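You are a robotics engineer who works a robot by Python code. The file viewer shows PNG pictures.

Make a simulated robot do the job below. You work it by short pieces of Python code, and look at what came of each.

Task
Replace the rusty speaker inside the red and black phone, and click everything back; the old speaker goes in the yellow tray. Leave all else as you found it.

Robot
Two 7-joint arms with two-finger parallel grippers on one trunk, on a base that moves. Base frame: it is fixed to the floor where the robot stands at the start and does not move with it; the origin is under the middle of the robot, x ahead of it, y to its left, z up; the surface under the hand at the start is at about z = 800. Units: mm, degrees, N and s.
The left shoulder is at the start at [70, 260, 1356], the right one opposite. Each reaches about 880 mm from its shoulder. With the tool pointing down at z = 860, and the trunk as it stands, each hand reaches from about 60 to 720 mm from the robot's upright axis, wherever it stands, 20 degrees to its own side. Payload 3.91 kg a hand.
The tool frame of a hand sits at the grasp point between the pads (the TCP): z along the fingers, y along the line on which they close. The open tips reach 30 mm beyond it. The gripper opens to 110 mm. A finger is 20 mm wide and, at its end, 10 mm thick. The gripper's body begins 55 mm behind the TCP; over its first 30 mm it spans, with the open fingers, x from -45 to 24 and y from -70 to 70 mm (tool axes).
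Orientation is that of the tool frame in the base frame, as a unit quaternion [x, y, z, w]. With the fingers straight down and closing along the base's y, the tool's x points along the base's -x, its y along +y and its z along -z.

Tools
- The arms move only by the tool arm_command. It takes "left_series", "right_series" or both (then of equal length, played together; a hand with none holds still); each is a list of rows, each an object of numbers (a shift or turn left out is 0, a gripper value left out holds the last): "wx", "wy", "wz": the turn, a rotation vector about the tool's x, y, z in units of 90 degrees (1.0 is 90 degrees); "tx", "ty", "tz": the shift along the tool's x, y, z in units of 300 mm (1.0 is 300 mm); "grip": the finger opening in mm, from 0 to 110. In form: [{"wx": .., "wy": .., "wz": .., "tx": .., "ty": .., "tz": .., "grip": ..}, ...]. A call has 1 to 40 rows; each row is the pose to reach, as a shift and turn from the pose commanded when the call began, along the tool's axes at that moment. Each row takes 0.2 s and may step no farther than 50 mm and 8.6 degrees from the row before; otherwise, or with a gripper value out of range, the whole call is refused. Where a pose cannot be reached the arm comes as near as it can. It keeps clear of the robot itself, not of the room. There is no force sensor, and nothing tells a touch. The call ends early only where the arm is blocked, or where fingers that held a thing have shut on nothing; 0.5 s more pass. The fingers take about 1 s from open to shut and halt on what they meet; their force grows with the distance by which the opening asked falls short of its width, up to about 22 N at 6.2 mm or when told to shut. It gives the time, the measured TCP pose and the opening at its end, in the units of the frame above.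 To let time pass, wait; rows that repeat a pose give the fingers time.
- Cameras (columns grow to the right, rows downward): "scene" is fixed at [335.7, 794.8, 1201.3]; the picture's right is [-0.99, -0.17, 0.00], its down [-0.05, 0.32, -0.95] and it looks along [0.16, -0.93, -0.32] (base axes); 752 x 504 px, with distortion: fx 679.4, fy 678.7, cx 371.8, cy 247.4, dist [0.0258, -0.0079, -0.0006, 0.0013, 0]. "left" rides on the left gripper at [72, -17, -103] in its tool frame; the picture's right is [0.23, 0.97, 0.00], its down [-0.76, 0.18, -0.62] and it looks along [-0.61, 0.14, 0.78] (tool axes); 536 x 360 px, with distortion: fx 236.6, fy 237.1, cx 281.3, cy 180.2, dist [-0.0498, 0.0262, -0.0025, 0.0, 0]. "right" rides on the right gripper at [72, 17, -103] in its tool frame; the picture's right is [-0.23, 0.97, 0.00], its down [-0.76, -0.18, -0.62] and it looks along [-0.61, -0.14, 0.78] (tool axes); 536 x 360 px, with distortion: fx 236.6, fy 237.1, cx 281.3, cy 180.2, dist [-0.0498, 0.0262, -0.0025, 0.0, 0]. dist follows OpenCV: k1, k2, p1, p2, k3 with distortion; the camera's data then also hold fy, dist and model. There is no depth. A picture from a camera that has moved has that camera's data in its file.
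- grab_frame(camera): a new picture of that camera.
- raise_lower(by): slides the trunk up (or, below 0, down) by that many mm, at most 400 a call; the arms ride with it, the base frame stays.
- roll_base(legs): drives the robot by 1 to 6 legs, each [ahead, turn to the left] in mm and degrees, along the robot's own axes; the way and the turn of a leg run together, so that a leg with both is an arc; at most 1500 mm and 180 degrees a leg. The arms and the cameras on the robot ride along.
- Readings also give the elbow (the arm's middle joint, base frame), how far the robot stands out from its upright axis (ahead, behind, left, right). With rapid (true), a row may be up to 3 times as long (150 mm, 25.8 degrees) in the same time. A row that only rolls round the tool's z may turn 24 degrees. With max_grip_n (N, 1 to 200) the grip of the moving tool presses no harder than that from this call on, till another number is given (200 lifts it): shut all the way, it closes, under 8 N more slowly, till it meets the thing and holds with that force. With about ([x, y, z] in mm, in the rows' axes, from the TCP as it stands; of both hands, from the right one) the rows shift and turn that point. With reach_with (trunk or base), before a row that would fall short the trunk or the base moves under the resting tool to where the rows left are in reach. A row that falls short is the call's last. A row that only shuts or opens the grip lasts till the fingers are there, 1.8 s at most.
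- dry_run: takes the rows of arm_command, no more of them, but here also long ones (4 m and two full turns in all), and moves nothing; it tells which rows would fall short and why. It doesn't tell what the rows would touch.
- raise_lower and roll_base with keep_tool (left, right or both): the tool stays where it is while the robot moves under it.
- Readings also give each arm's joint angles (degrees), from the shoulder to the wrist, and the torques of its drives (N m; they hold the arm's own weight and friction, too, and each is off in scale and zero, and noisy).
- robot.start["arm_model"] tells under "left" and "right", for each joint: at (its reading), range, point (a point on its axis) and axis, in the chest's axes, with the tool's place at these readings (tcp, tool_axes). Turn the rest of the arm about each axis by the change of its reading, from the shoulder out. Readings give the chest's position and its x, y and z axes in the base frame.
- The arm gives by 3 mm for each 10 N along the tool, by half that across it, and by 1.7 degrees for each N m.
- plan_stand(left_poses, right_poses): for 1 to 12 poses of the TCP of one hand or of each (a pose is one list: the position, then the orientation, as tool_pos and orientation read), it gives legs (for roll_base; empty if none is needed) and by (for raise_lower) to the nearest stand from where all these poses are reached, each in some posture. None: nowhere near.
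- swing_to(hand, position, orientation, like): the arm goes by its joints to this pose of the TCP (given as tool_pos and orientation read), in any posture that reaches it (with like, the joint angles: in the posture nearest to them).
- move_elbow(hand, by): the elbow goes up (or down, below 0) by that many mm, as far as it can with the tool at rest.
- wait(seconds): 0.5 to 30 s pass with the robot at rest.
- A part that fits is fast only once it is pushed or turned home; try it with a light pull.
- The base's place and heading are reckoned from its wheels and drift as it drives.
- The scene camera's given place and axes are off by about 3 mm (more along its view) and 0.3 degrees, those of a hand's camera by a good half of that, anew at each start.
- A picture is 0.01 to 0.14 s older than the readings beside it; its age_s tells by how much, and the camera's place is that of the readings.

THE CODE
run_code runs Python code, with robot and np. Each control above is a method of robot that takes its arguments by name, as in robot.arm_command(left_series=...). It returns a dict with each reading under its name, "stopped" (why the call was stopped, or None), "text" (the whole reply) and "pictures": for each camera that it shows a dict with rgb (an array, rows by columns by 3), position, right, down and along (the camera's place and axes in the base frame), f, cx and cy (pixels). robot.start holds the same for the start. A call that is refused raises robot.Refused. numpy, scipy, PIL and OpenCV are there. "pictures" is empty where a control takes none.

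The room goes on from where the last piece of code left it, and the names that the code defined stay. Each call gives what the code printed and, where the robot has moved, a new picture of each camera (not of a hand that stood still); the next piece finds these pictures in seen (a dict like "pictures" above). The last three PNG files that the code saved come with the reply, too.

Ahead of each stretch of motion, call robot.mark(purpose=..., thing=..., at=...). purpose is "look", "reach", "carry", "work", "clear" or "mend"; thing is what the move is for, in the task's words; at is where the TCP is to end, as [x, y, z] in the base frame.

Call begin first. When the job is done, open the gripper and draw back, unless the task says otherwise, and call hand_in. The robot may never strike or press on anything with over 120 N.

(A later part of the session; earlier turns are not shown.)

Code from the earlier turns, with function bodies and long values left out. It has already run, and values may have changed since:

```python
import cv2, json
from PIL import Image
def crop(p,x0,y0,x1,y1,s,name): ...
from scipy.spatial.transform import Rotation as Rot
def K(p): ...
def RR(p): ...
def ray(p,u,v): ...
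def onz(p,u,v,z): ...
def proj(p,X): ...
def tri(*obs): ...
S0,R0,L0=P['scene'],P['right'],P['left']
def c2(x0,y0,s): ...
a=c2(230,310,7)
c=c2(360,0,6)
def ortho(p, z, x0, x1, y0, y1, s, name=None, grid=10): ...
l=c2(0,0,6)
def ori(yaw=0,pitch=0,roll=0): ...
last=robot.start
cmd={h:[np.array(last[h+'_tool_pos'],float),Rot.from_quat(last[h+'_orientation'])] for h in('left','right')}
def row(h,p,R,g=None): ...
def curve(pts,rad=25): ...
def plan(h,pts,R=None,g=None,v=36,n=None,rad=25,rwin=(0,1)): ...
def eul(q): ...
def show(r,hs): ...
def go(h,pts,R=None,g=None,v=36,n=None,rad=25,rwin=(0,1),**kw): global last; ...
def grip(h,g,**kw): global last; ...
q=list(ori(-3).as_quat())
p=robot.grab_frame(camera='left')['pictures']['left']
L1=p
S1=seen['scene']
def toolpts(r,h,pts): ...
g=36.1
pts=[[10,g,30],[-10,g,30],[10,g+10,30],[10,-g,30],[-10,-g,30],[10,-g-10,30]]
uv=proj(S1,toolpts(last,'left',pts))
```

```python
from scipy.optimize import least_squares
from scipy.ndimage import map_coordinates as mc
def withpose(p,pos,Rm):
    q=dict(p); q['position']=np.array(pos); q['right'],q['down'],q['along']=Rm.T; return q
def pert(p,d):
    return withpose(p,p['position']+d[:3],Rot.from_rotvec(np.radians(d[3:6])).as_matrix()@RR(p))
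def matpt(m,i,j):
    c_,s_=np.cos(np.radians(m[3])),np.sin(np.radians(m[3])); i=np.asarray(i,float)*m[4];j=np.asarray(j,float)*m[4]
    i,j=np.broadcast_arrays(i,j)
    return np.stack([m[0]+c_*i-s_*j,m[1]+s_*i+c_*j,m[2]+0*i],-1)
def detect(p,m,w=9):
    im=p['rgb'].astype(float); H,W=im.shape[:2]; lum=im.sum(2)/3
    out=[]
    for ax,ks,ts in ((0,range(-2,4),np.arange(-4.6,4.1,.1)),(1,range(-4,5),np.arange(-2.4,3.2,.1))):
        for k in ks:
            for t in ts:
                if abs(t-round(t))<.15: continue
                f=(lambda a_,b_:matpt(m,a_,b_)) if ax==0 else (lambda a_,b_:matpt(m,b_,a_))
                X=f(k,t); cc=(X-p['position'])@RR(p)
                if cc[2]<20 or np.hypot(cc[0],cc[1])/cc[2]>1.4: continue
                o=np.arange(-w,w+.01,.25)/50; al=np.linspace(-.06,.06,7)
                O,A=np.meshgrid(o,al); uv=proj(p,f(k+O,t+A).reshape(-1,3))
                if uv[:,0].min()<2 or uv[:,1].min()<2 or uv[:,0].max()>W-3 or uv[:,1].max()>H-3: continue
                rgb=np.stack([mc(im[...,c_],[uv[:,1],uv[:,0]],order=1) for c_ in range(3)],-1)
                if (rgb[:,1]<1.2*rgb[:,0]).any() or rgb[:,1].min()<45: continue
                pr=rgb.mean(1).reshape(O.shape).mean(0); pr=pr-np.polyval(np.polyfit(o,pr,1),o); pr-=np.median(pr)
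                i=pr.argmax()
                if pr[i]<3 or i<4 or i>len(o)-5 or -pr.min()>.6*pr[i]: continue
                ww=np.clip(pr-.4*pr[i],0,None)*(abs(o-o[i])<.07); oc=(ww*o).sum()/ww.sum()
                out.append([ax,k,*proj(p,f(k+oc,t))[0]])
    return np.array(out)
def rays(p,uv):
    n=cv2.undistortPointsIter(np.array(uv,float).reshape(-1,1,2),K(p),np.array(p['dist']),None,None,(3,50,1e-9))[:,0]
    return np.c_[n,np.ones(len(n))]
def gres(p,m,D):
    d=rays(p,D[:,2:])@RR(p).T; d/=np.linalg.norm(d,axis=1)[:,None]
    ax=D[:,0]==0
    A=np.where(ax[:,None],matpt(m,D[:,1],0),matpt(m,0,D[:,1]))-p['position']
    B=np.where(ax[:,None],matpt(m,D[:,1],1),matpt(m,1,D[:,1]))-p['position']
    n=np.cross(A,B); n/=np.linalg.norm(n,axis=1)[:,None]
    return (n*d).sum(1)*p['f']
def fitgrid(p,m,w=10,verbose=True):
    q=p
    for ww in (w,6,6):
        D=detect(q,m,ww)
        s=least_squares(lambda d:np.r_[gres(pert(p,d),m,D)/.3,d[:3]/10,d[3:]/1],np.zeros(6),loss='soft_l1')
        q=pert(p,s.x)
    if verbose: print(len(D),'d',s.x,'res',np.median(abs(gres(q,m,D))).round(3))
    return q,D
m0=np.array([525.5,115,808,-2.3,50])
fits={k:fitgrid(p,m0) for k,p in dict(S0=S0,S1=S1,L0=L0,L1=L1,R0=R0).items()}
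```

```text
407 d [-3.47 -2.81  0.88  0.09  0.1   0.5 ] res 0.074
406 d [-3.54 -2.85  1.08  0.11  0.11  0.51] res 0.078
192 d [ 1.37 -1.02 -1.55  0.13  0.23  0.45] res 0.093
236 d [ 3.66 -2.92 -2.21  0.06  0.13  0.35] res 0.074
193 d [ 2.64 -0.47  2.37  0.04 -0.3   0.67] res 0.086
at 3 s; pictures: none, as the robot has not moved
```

```python
pics=dict(S0=S0,L0=L0,L1=L1,R0=R0)
def resid(x):
    m=x[:5]; out=[[(m[4]-50)/1.]]
    for i,(k,p) in enumerate(pics.items()):
        d=x[5+6*i:11+6*i]
        out+= [gres(pert(p,d),m,fits[k][1])/.2, d[:3]/(3 if k=='S0' else 2), d[3:]/(.3 if k=='S0' else .2)]
    return np.concatenate(out)
s=least_squares(resid,np.r_[m0,np.zeros(24)],loss='soft_l1',f_scale=2)
print(s.x[:5]); print(s.x[5:].reshape(-1,6))
M=s.x[:5].copy()
F={k:pert(p,s.x[5+6*i:11+6*i]) for i,(k,p) in enumerate(pics.items())}
Sf,L0f,L1f,R0f=F['S0'],F['L0'],F['L1'],F['R0']
l1=c2(150,0,4); s1=c2(280,280,8)
print('lens',tri((Sf,*a(339,266)),(R0f,*c(678,578)),(L0f,*l(101,446)),(L1f,*l1(485,774))))
print('red corner top',tri((Sf,*a(511,361)),(L0f,*l(190,236)),(L1f,*l1(648,653))))
print('red corner top -y',tri((Sf,*a(592,225)),(R0f,*c(574,342)),(L1f,*l1(395,605))))
print('red corner bot',tri((Sf,*a(511,405)),(L0f,*l(235,230))))
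print('holder corner top',tri((Sf,*a(156,429)),(L0f,*l(442,588))),tri((Sf,*a(960,523)),(L1f,*l1(836,226))))
print('holder corner bot',tri((Sf,*a(158,490)),(L0f,*l(480,573))))
print('bracket top',tri((Sf,*s1(680,787)),(L1f,*l1(810,252))))
print('spare',tri((Sf,*s1(691,519)),(L1f,*l1(191,224))))
print('finger -y inner near',tri((Sf,*s1(527,340)),(L1f,*l1(297,462))),toolpts(last,'left',[10,-g,30]))
print('finger +y inner near',tri((Sf,*s1(393,565)),(L1f,*l1(779,569))),toolpts(last,'left',[10,g,30]))
print(L1f['position'],L1['position'])
```

```text
[522.8  115.85 808.4   -2.78  49.99]
[[-0.44 -0.44  1.24  0.09  0.1   0.02]
 [ 0.61  0.48 -1.22  0.13  0.22 -0.03]
 [ 0.8  -1.28 -1.84  0.06  0.12 -0.13]
 [-1.24  0.96  2.79  0.05 -0.27  0.19]]
lens (array([559.8, 114.3, 834.7]), [0.2, 0.2, 0.4, 0.1])
red corner top (array([523.7, 140.5, 834.4]), [0.5, 0.3, 0.3])
red corner top -y (array([522. ,  91.7, 834.1]), [0.2, 0.3, 0.2])
red corner bot (array([523.7, 140.5, 826.4]), [0.3, 0.3])
holder corner top (array([579.8, 149. , 821.4]), [0.3, 0.3]) (array([448.4, 153.4, 819.9]), [0.2, 0.2])
holder corner bot (array([580.9, 147.7, 809.6]), [0.0, 0.0])
bracket top (array([451.8, 149. , 825. ]), [0.4, 0.4])
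spare (array([467.4,  50.6, 814.5]), [0.2, 0.2])
finger -y inner near (array([487.3,  76.4, 855.4]), [0.0, 0.0]) [486.92  78.16 854.69]
finger +y inner near (array([490.9, 150.5, 856.2]), [0.4, 0.4]) [490.38 150.28 854.55]
[427.7   99.22 985.66] [426.9 100.5 987.5]
at 3 s; pictures: none, as the robot has not moved
```

```python
def snap(cam,n=6):
    ps=[robot.grab_frame(camera=cam)['pictures'][cam] for _ in range(n)]
    p=dict(ps[-1]); p['rgbf']=np.mean([q['rgb'].astype(np.float32) for q in ps],0); p['rgb']=p['rgbf'].round().astype(np.uint8); return p
def cropg(p,x0,y0,x1,y1,s,name,gam=.55,top=255):
    im=p.get('rgbf',p['rgb']).astype(np.float32)[y0:y1,x0:x1]
    im=cv2.resize(im,None,fx=s,fy=s,interpolation=cv2.INTER_CUBIC)
    im=(255*np.clip(im/top,0,1)**gam).astype(np.uint8)
    if name: Image.fromarray(im).save(name)
    return im
Sa=snap('scene');La=snap('left')
cropg(Sa,245,325,385,400,10,'a.png',.6,130)
cropg(La,230,120,330,215,10,'b.png',.6,130)
cropg(L0,0,0,90,110,9,'c.png',.6,130)
```

```text
at 3 s; pictures: a.png, b.png, c.png
```

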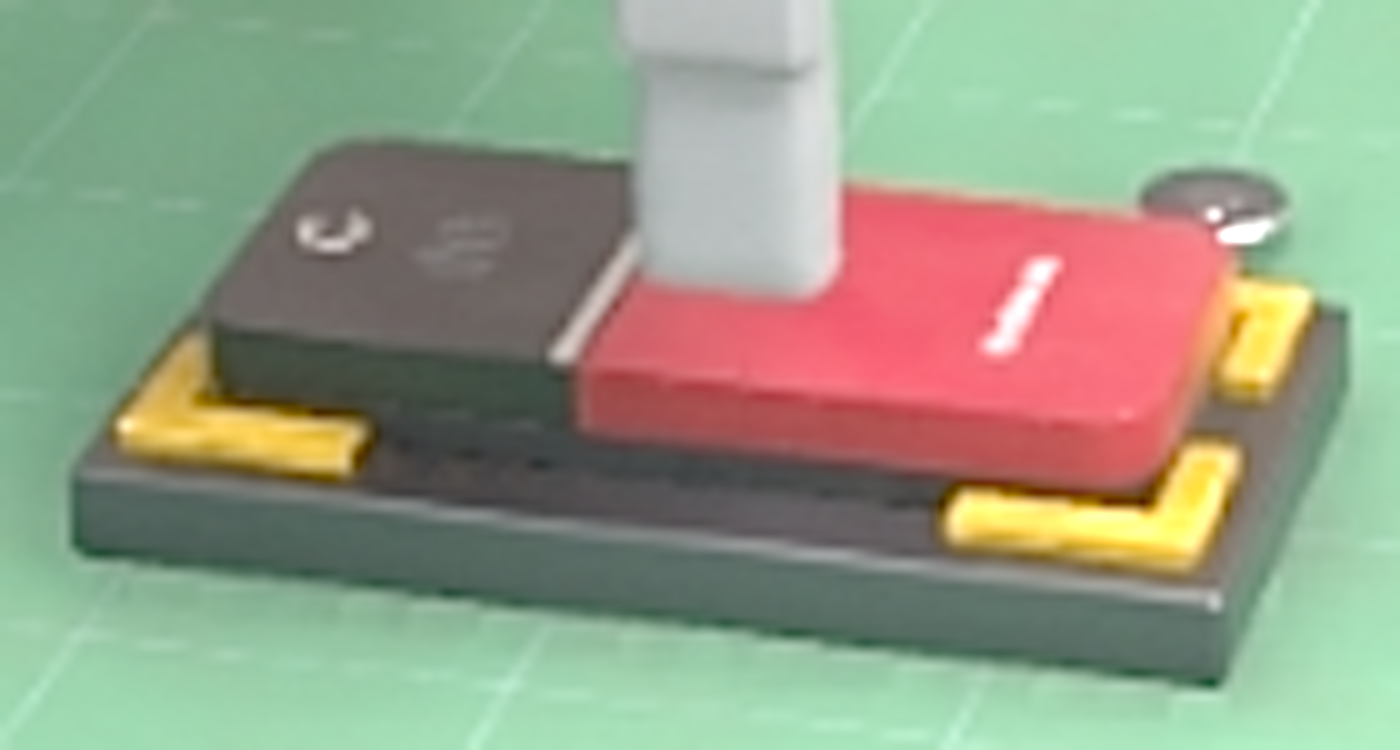

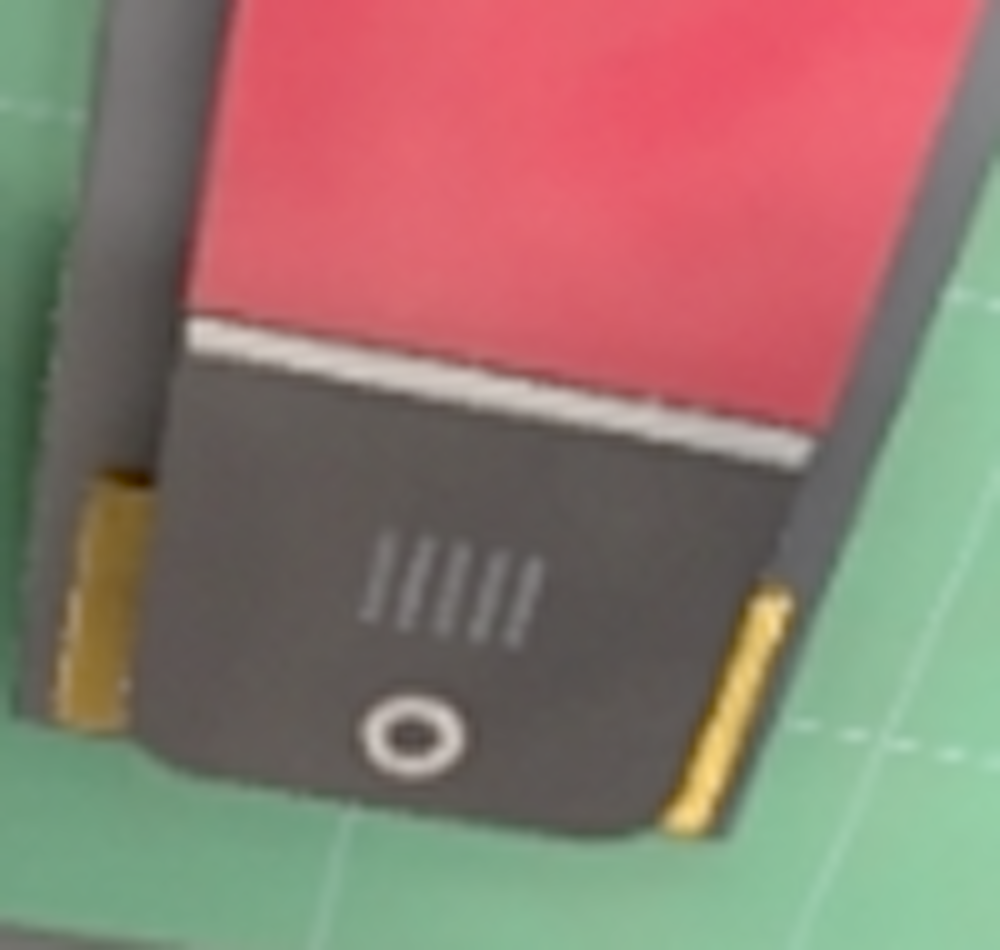

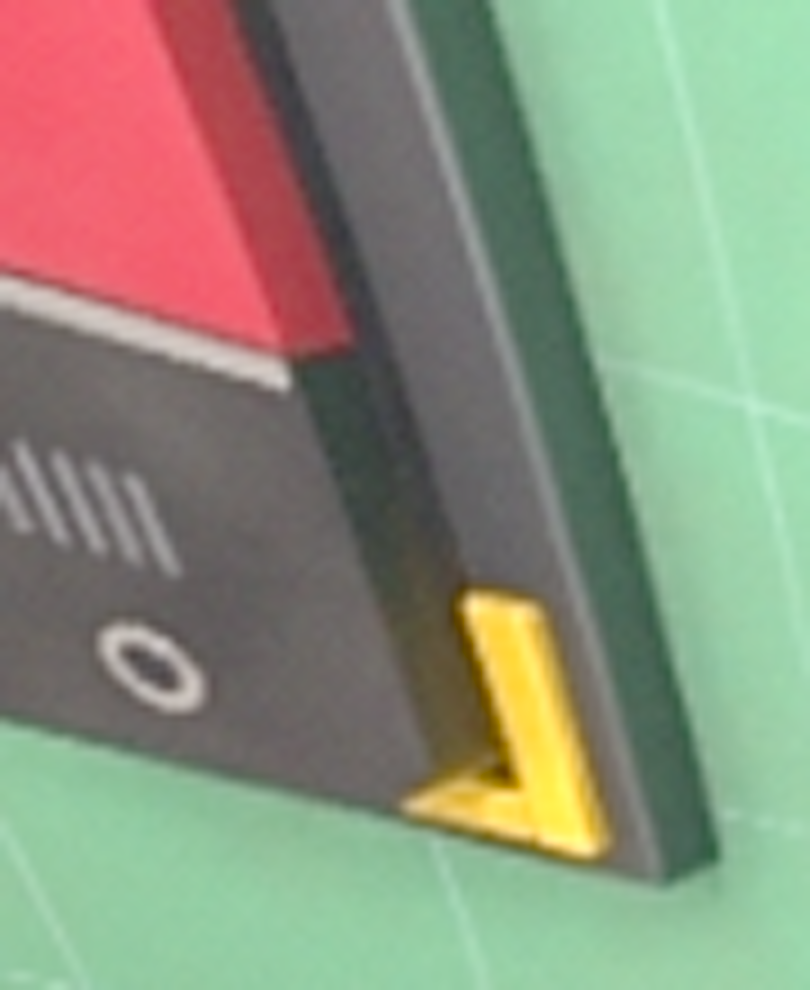

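```python
L1f['rgb']=La['rgb']
ortho(L1f,834.4,445,580,80,150,8,'c.png')
YAW=-2.8
robot.mark(purpose='reach',thing='back cover of the red and black phone',at=[505.5,117.5,857.3])
r=go('left',[505.5,117.5,857.3],ori(-3.0),n=5)
r=grip('left',0)
Lg=snap('left',3);Sg=snap('scene',3)
Lgf,_=fitgrid(Lg,M); print(Lgf['position'],Lg['position'])
cropg(Sg,245,325,385,400,10,'a.png',.7,160);
```

```text
t 4.5 stopped None
left [503.7, 117.9, 856.0] cmd [505.5 117.5 857.3] ypr [-2.86  0.34 -0.24] gap 72.2 
  q [70.2, 12.5, -105.7, 76.3, -66.1, -13.9, 150.6] 
  tau [18.43, -0.18, 7.3, 3.02, 0.18, -0.16, -0.2]
t 5.6 stopped None
left [504.9, 117.6, 855.7] cmd [505.5 117.5 857.3] ypr [-2.86  0.12  0.11] gap 48.5 
  q [70.3, 12.5, -105.6, 76.4, -66.2, -14.1, 150.8] 
  tau [18.27, -0.19, 7.23, 2.75, 0.13, -0.2, -0.27]
200 d [ 0.14 -0.49 -2.06  0.23  0.15 -0.12] res 0.084
[433.04 102.71 957.94] [432.9 103.2 960. ]
at 6 s; pictures: scene, left, c.png, a.png
```

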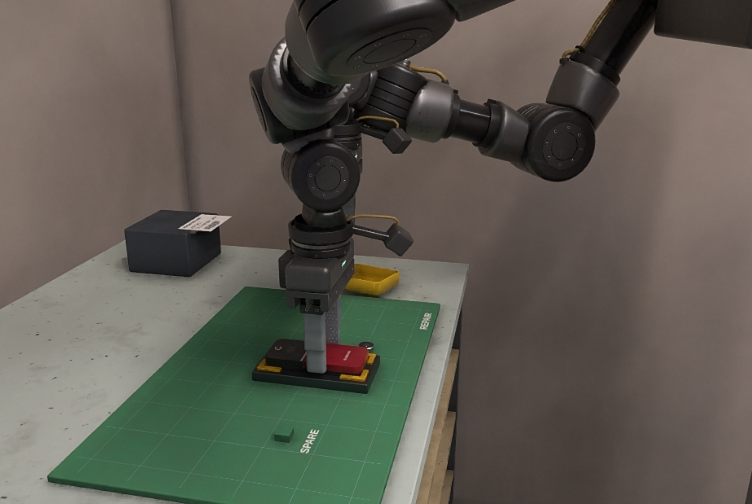

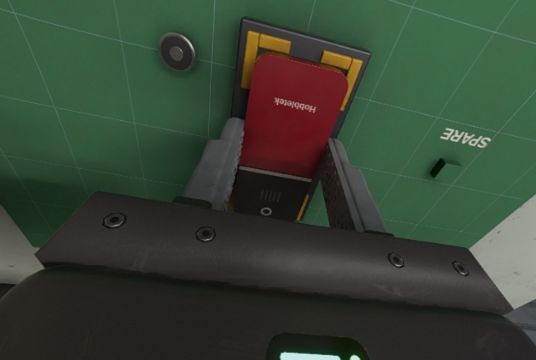

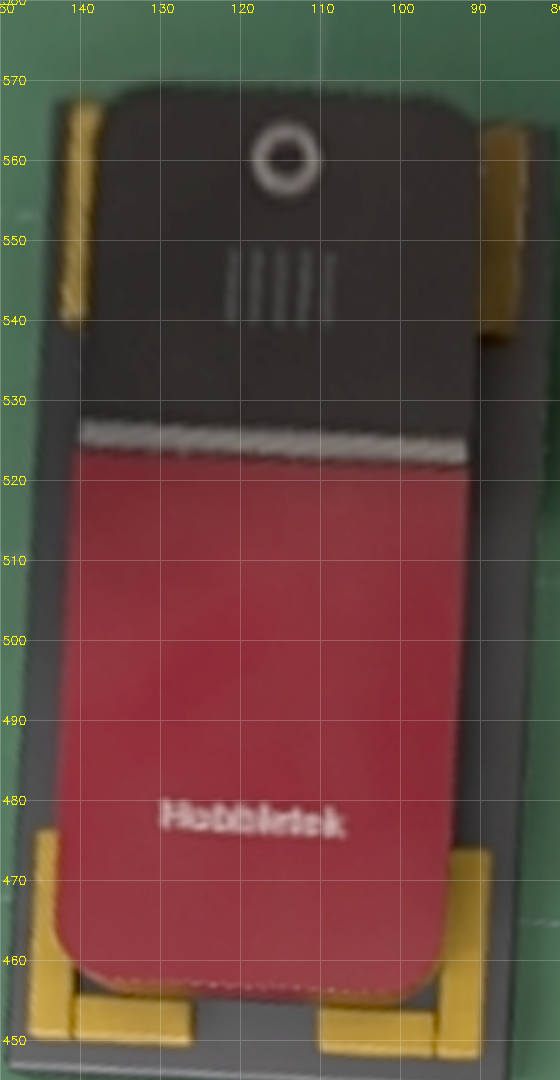

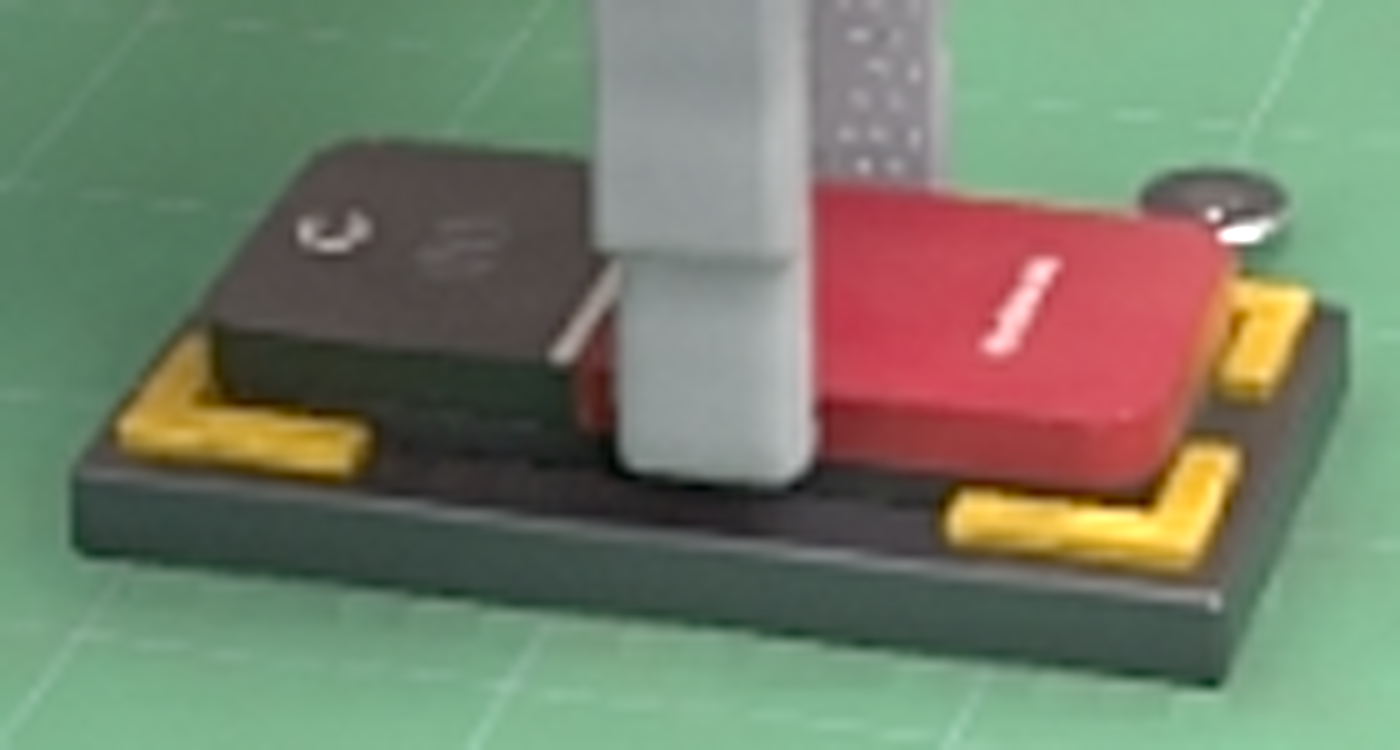

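```python
G1=dict(cmd=cmd['left'][0].copy(),cam=Lgf,r=last)
robot.mark(purpose='work',thing='back cover of the red and black phone',at=[505.5,117.5,864.5])
r=go('left',[505.5,117.5,864.5],n=4)
La=snap('left',3);Sa=snap('scene',3)
Laf,_=fitgrid(La,M); print(Laf['position'],La['position'])
cropg(Sa,245,315,385,400,10,'a.png',.7,160);
```

```text
t 6.7 stopped None
left [503.9, 117.6, 862.1] cmd [505.5 117.5 864.5] ypr [-2.86  0.11 -0.  ] gap 48.5 
  q [70.8, 12.7, -105.1, 77.4, -67.1, -14.1, 151.5] 
  tau [18.28, -0.12, 7.53, 2.67, 0.02, -0.02, -0.33]
211 d [-0.87 -0.89 -1.72  0.11  0.14 -0.02] res 0.082
[433.23 102.21 964.68] [434.1 103.1 966.4]
at 7 s; pictures: scene, left, a.png
```

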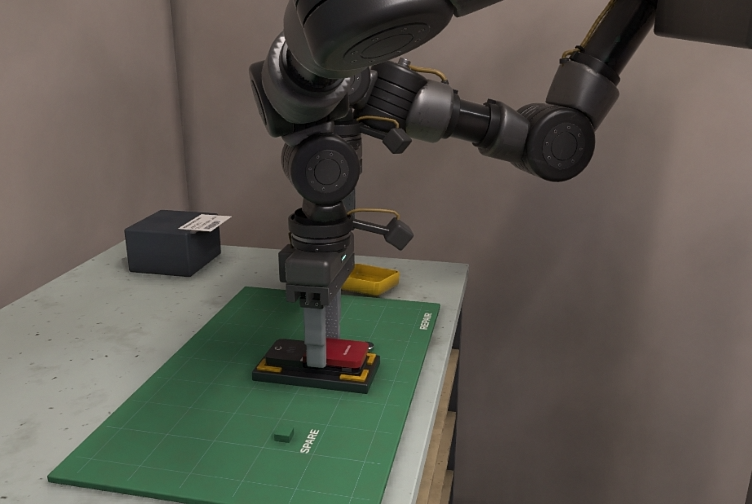

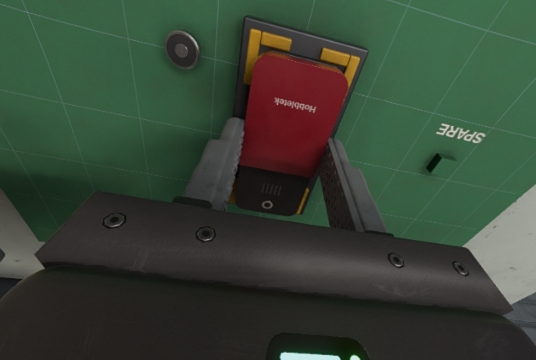

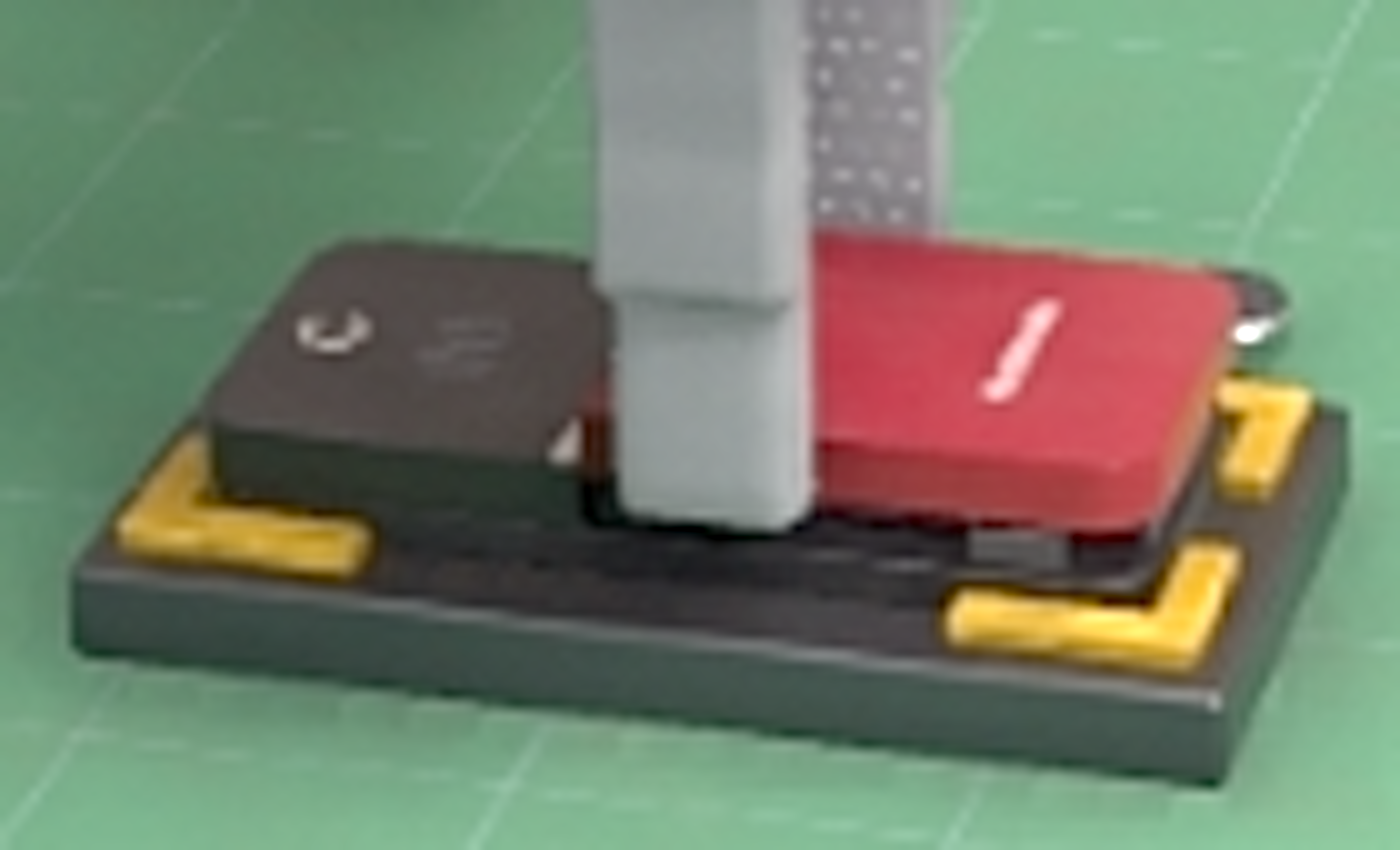

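```python
robot.mark(purpose='carry',thing='red cover',at=[472,208,875])
r=go('left',[[505.5,117.5,893],[472,208,893],[472,208,875]],rad=18,v=34)
L2=snap('left',4);S2=snap('scene',3)
L2f,_=fitgrid(L2,M); print(L2f['position'],L2['position'])
cropg(L2,80,30,260,210,6,'a.png',.7,200);
cropg(S2,245,315,405,420,8,'b.png',.7,160);
```

```text
t 8.4 stopped None
left [471.9, 207.6, 874.2] cmd [472. 208. 875.] ypr [-2.86  0.    0.11] gap 48.5 
  q [71.2, 27.5, -105.4, 92.8, -66.6, -17.7, 151.0] 
  tau [16.38, 0.92, 7.65, 3.18, 0.19, 0.0, -0.33]
149 d [ 1.21 -2.16 -1.91  0.06  0.18 -0.08] res 0.058
[400.21 193.24 974.69] [399.  195.4 976.6]
at 8 s; pictures: scene, left, a.png, b.png
```

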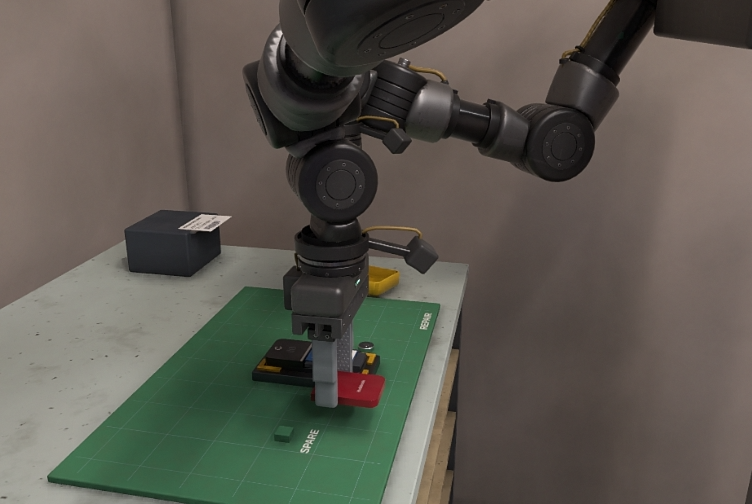

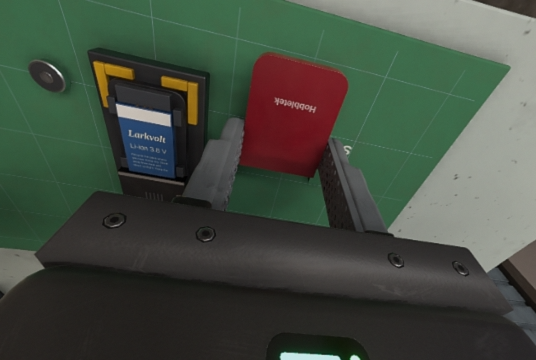

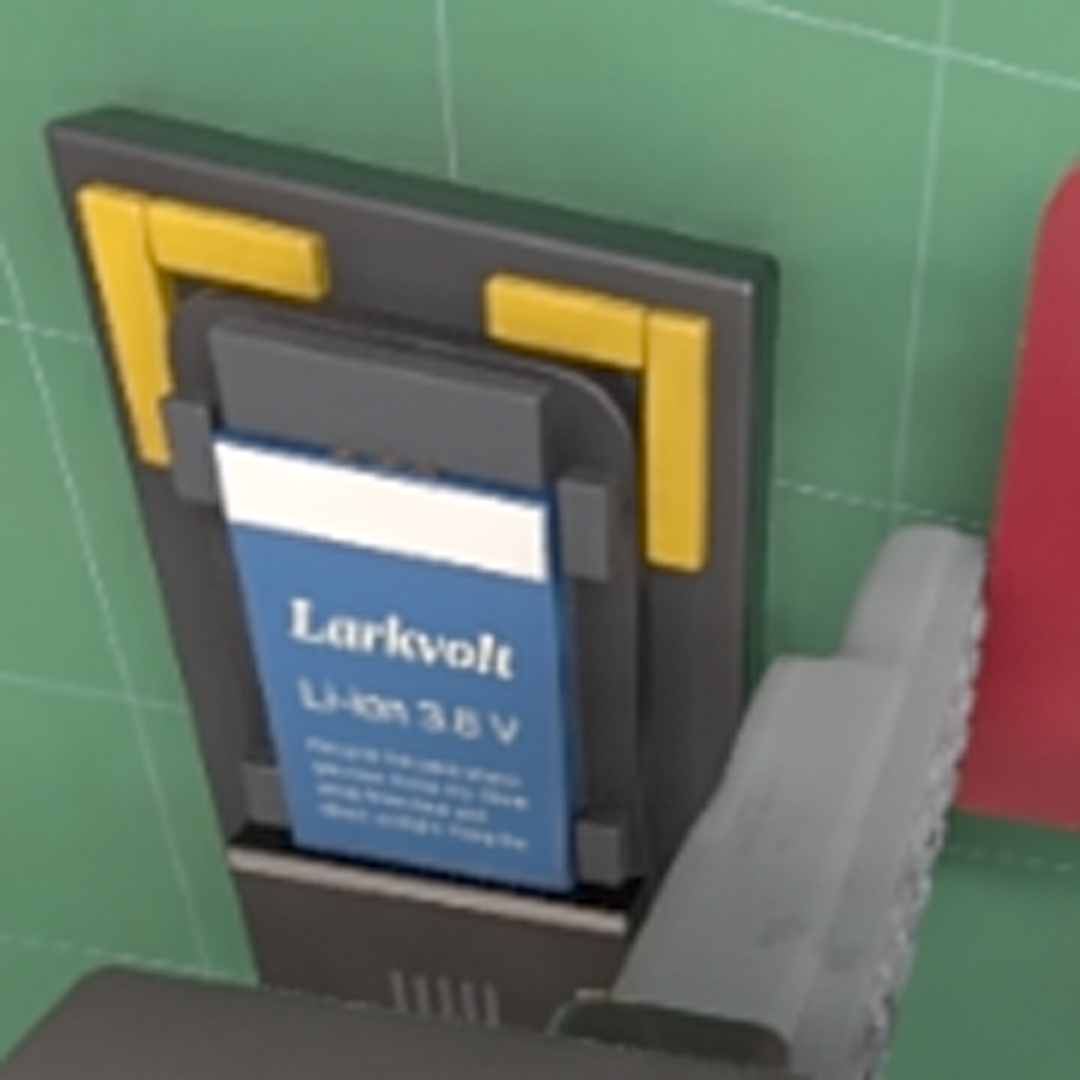

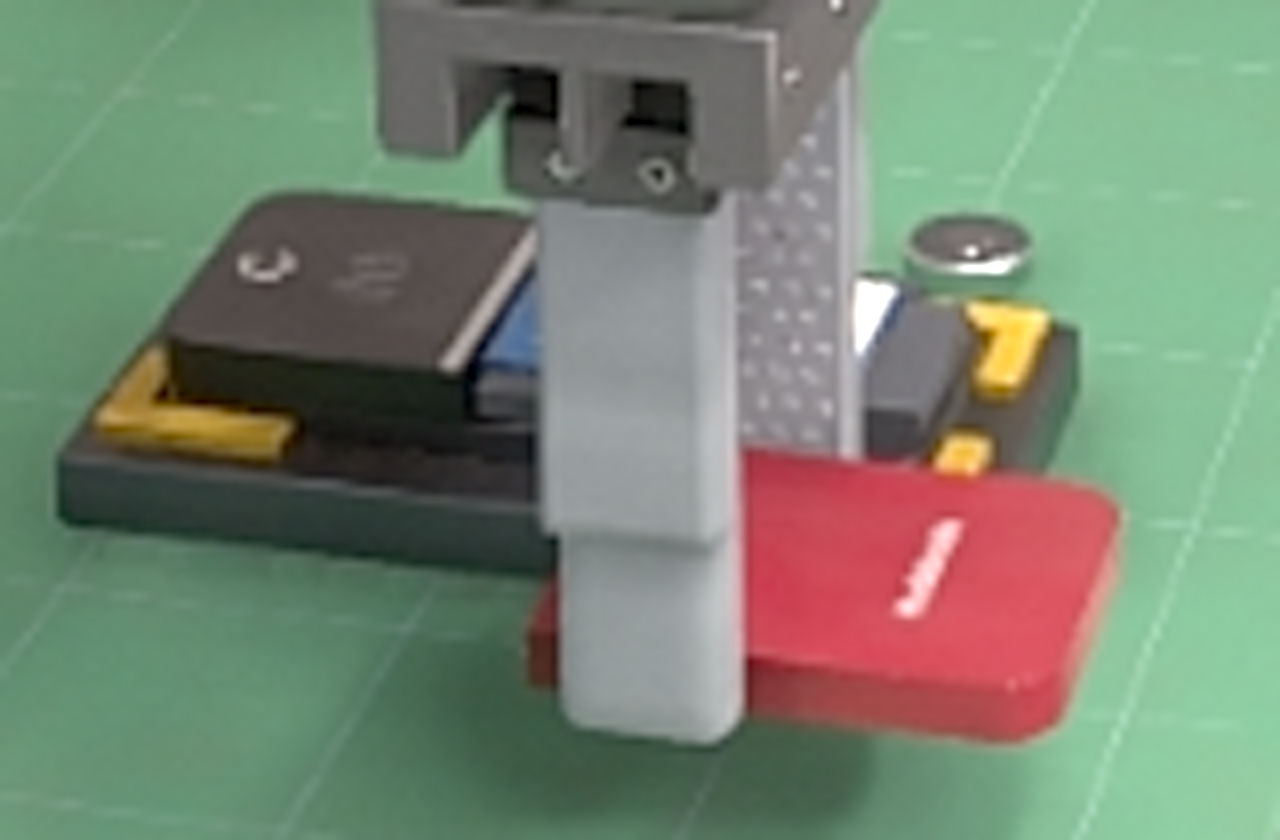

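```python
L2=snap('left',10); L2f['rgb']=L2['rgb']; L2f['rgbf']=L2['rgbf']
cropg(L2,110,140,200,205,14,'a.png',.55,150);
cropg(L2,230,130,340,200,10,'b.png',.7,160);
ims=[ortho(L2f,z,445,560,80,155,8) for z in (826.4,832)]
Image.fromarray(np.hstack(ims)).save('c.png')
```

```text
at 8 s; pictures: a.png, b.png, c.png
```

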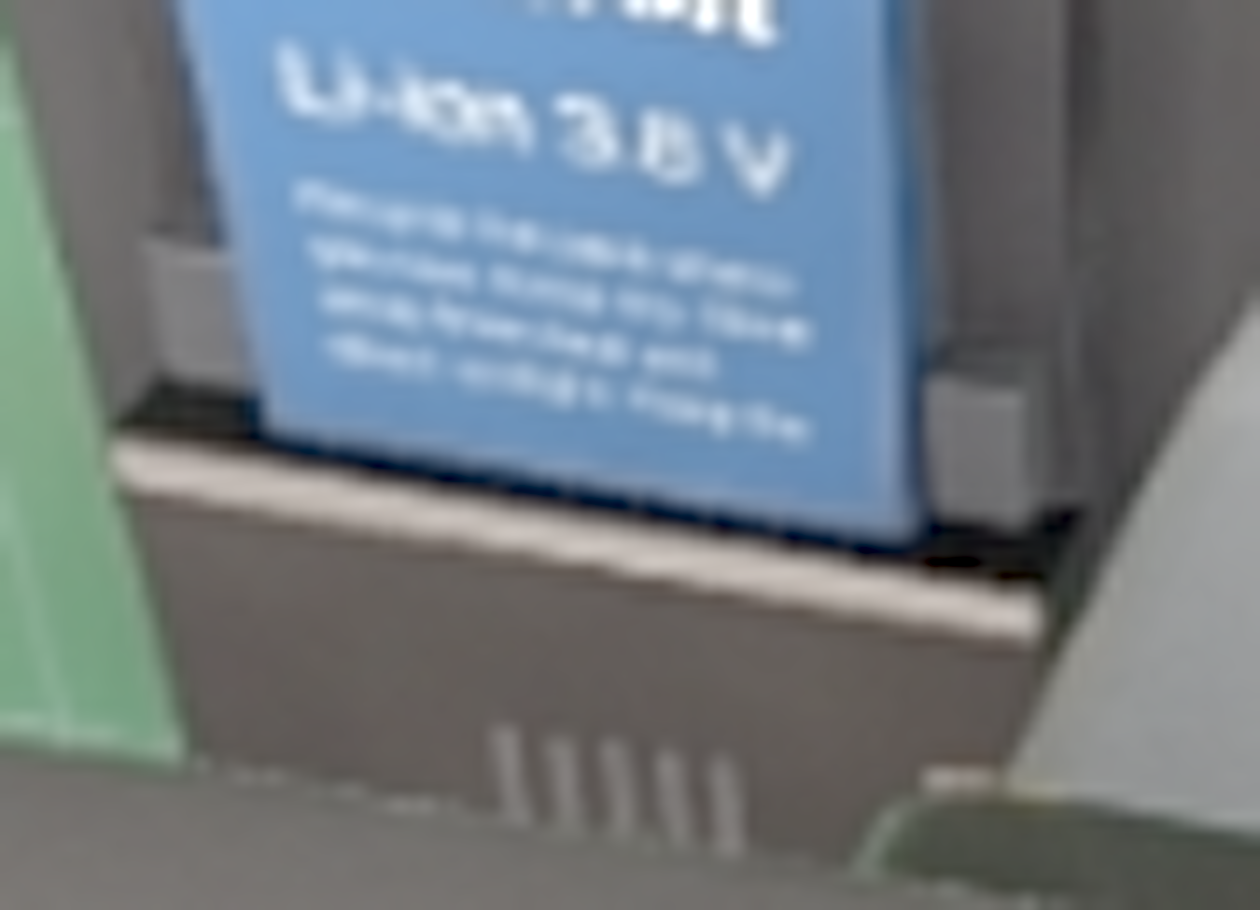

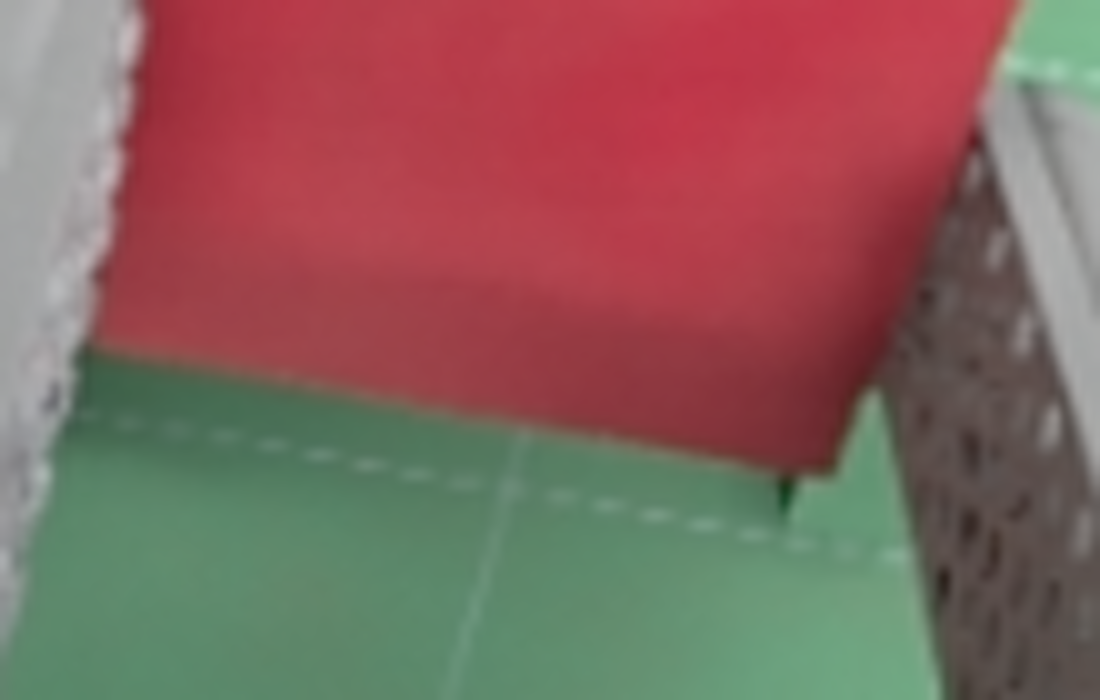

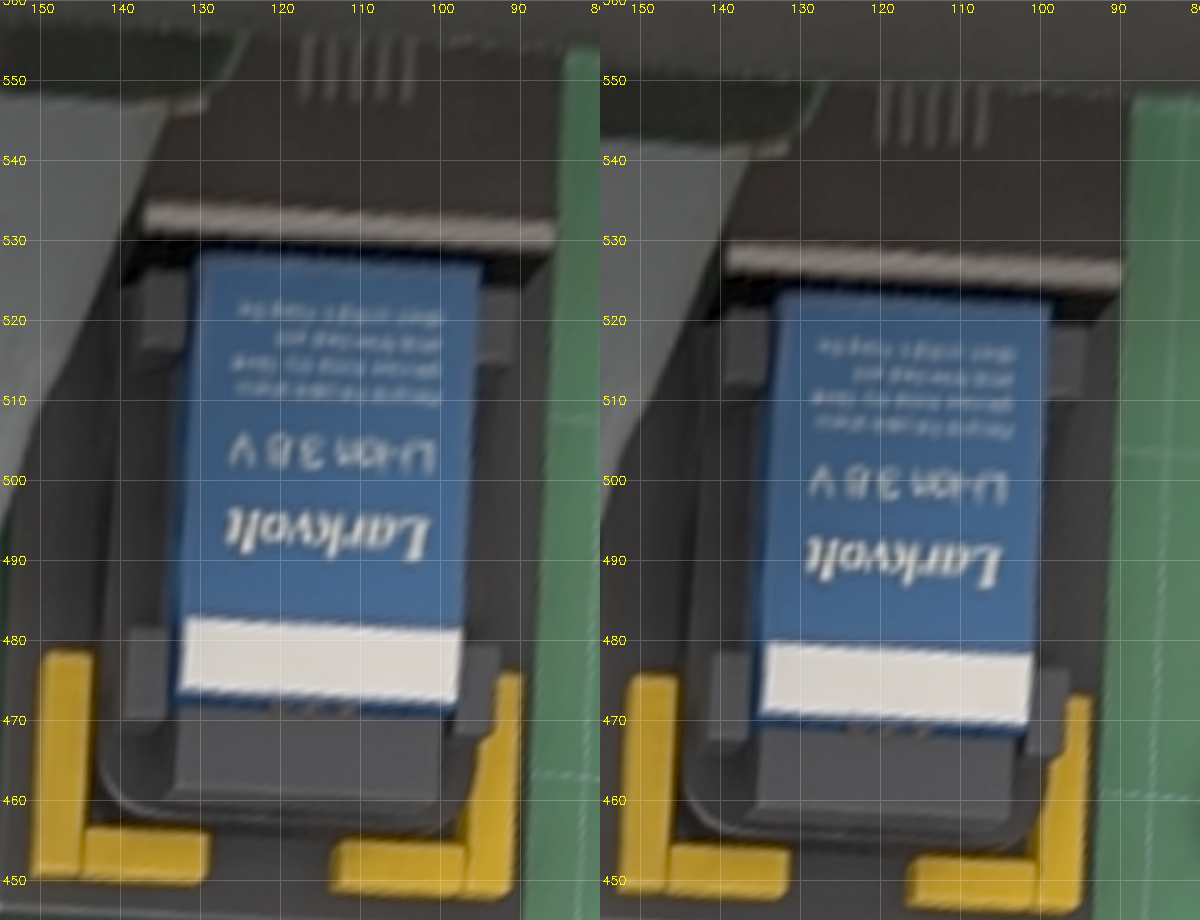

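```python
def look(n=3,cam='left'):
    p=snap(cam,n); q,_=fitgrid(pert(p,np.array([.4,-1.2,-1.9,.1,.15,-.1])) if cam=='left' else p,M,verbose=False)
    e=(Rot.from_matrix(RR(q))*Rot.from_matrix(RR(G1['cam'])).inv()).as_euler('ZYX',degrees=True)
    if cam=='left':
        tip=q['position']+RR(q)@TIPC
        print('cam',q['position'],'tip',tip,'ypr rel',e,'n',len(_)); q['tip']=tip
    return q
# point between the fingertips, in the left camera's axes (from the first grip)
TIPC=RR(G1['cam']).T@(np.array([504.6,117.0,826.4])-G1['cam']['position'])
robot.mark(purpose='carry',thing='red cover',at=[472,208,840.3])
r=go('left',[472,208,840.3],n=5)
La=look();Sa=snap('scene',3)
cropg(Sa,280,360,405,440,10,'a.png',.7,160);
```

```text
t 9.9 stopped None
left [471.8, 208.6, 839.2] cmd [472.  208.  840.3] ypr [-2.86  0.    0.  ] gap 48.5 
  q [67.6, 26.3, -106.1, 87.4, -62.8, -18.8, 146.6] 
  tau [16.45, 1.02, 7.02, 3.06, 0.18, 0.0, -0.29]
cam [399.53 193.56 939.97] tip [471.17 207.87 808.48] ypr rel [-0.03 -0.03  0.02] n 98
at 10 s; pictures: scene, left, a.png
```

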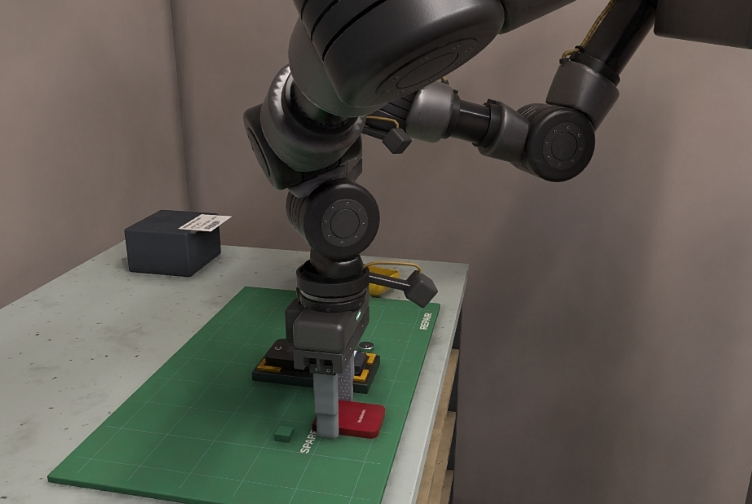

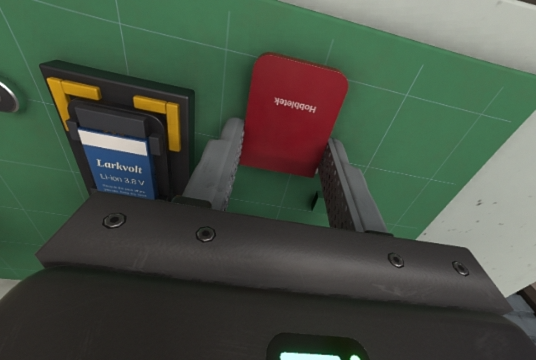

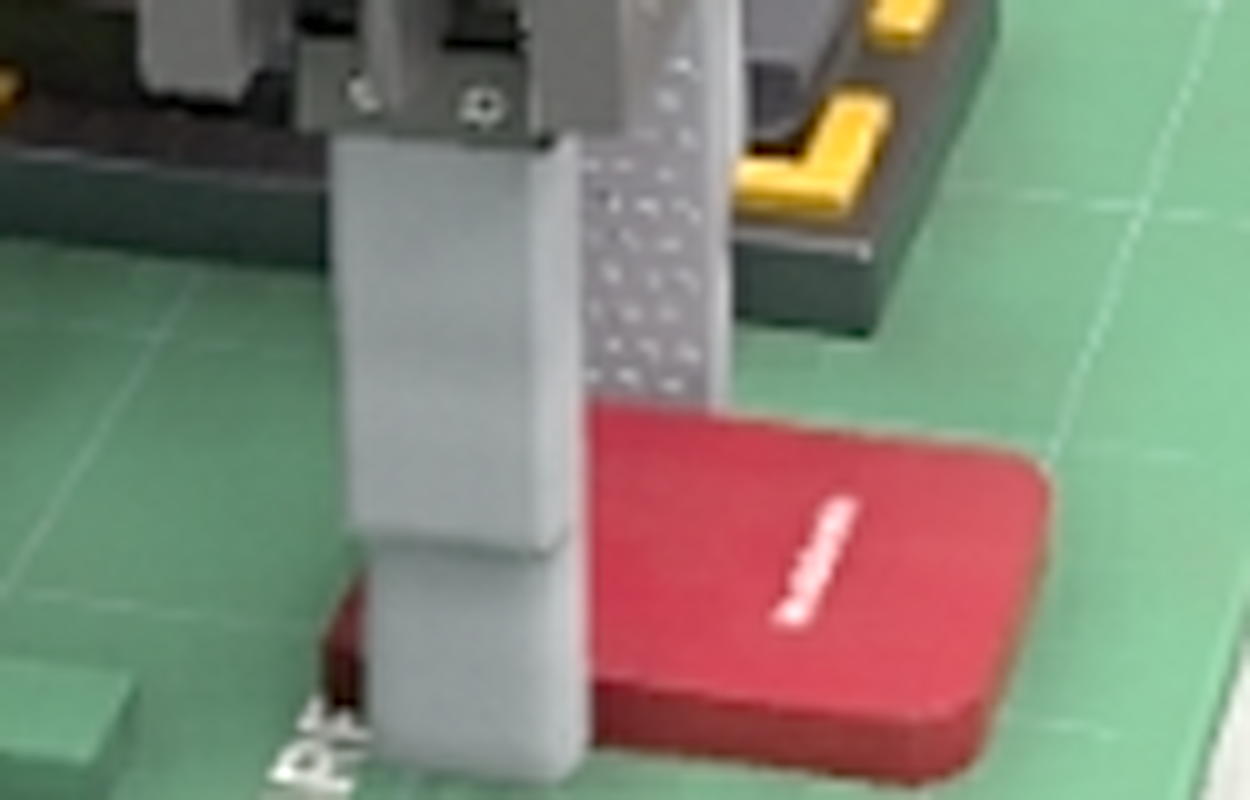

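```python
PARK1=dict(cmd=cmd['left'][0].copy(),cam=La)
robot.mark(purpose='clear',thing='red cover',at=[472,208,840.3])
grip('left',64)
PARK1['open']=look()
robot.mark(purpose='reach',thing='black cap over the speaker',at=[547,115.5,858.7])
r=go('left',[[472,208,892],[547,115.5,895],[547,115.5,858.7]],rad=20,v=30)
La=look();Sa=snap('scene',3)
cropg(Sa,245,315,405,440,8,'a.png',.7,160);
cropg(La,200,0,380,200,5,'b.png',.7,200);
```

```text
t 10.7 stopped None
left [472.2, 208.9, 838.9] cmd [472.  208.  840.3] ypr [-2.86  0.    0.  ] gap 64.3 
  q [67.6, 26.3, -106.1, 87.3, -62.8, -18.7, 146.5] 
  tau [16.43, 1.21, 7.14, 3.42, 0.08, -0.09, -0.27]
cam [400.06 193.86 939.64] tip [471.69 208.24 808.15] ypr rel [ 0.   -0.03  0.04] n 93
t 13.0 stopped None
left [545.3, 115.1, 858.5] cmd [547.  115.5 858.7] ypr [-2.86  0.11 -0.  ] gap 64.3 
  q [71.2, 8.6, -106.0, 64.1, -65.3, -8.6, 143.3] 
  tau [19.43, -0.4, 6.82, 2.5, 0.2, -0.16, -0.25]
cam [474.01 100.21 959.14] tip [545.38 114.46 827.5 ] ypr rel [-0.01  0.08 -0.01] n 210
at 13 s; pictures: scene, left, a.png, b.png
```

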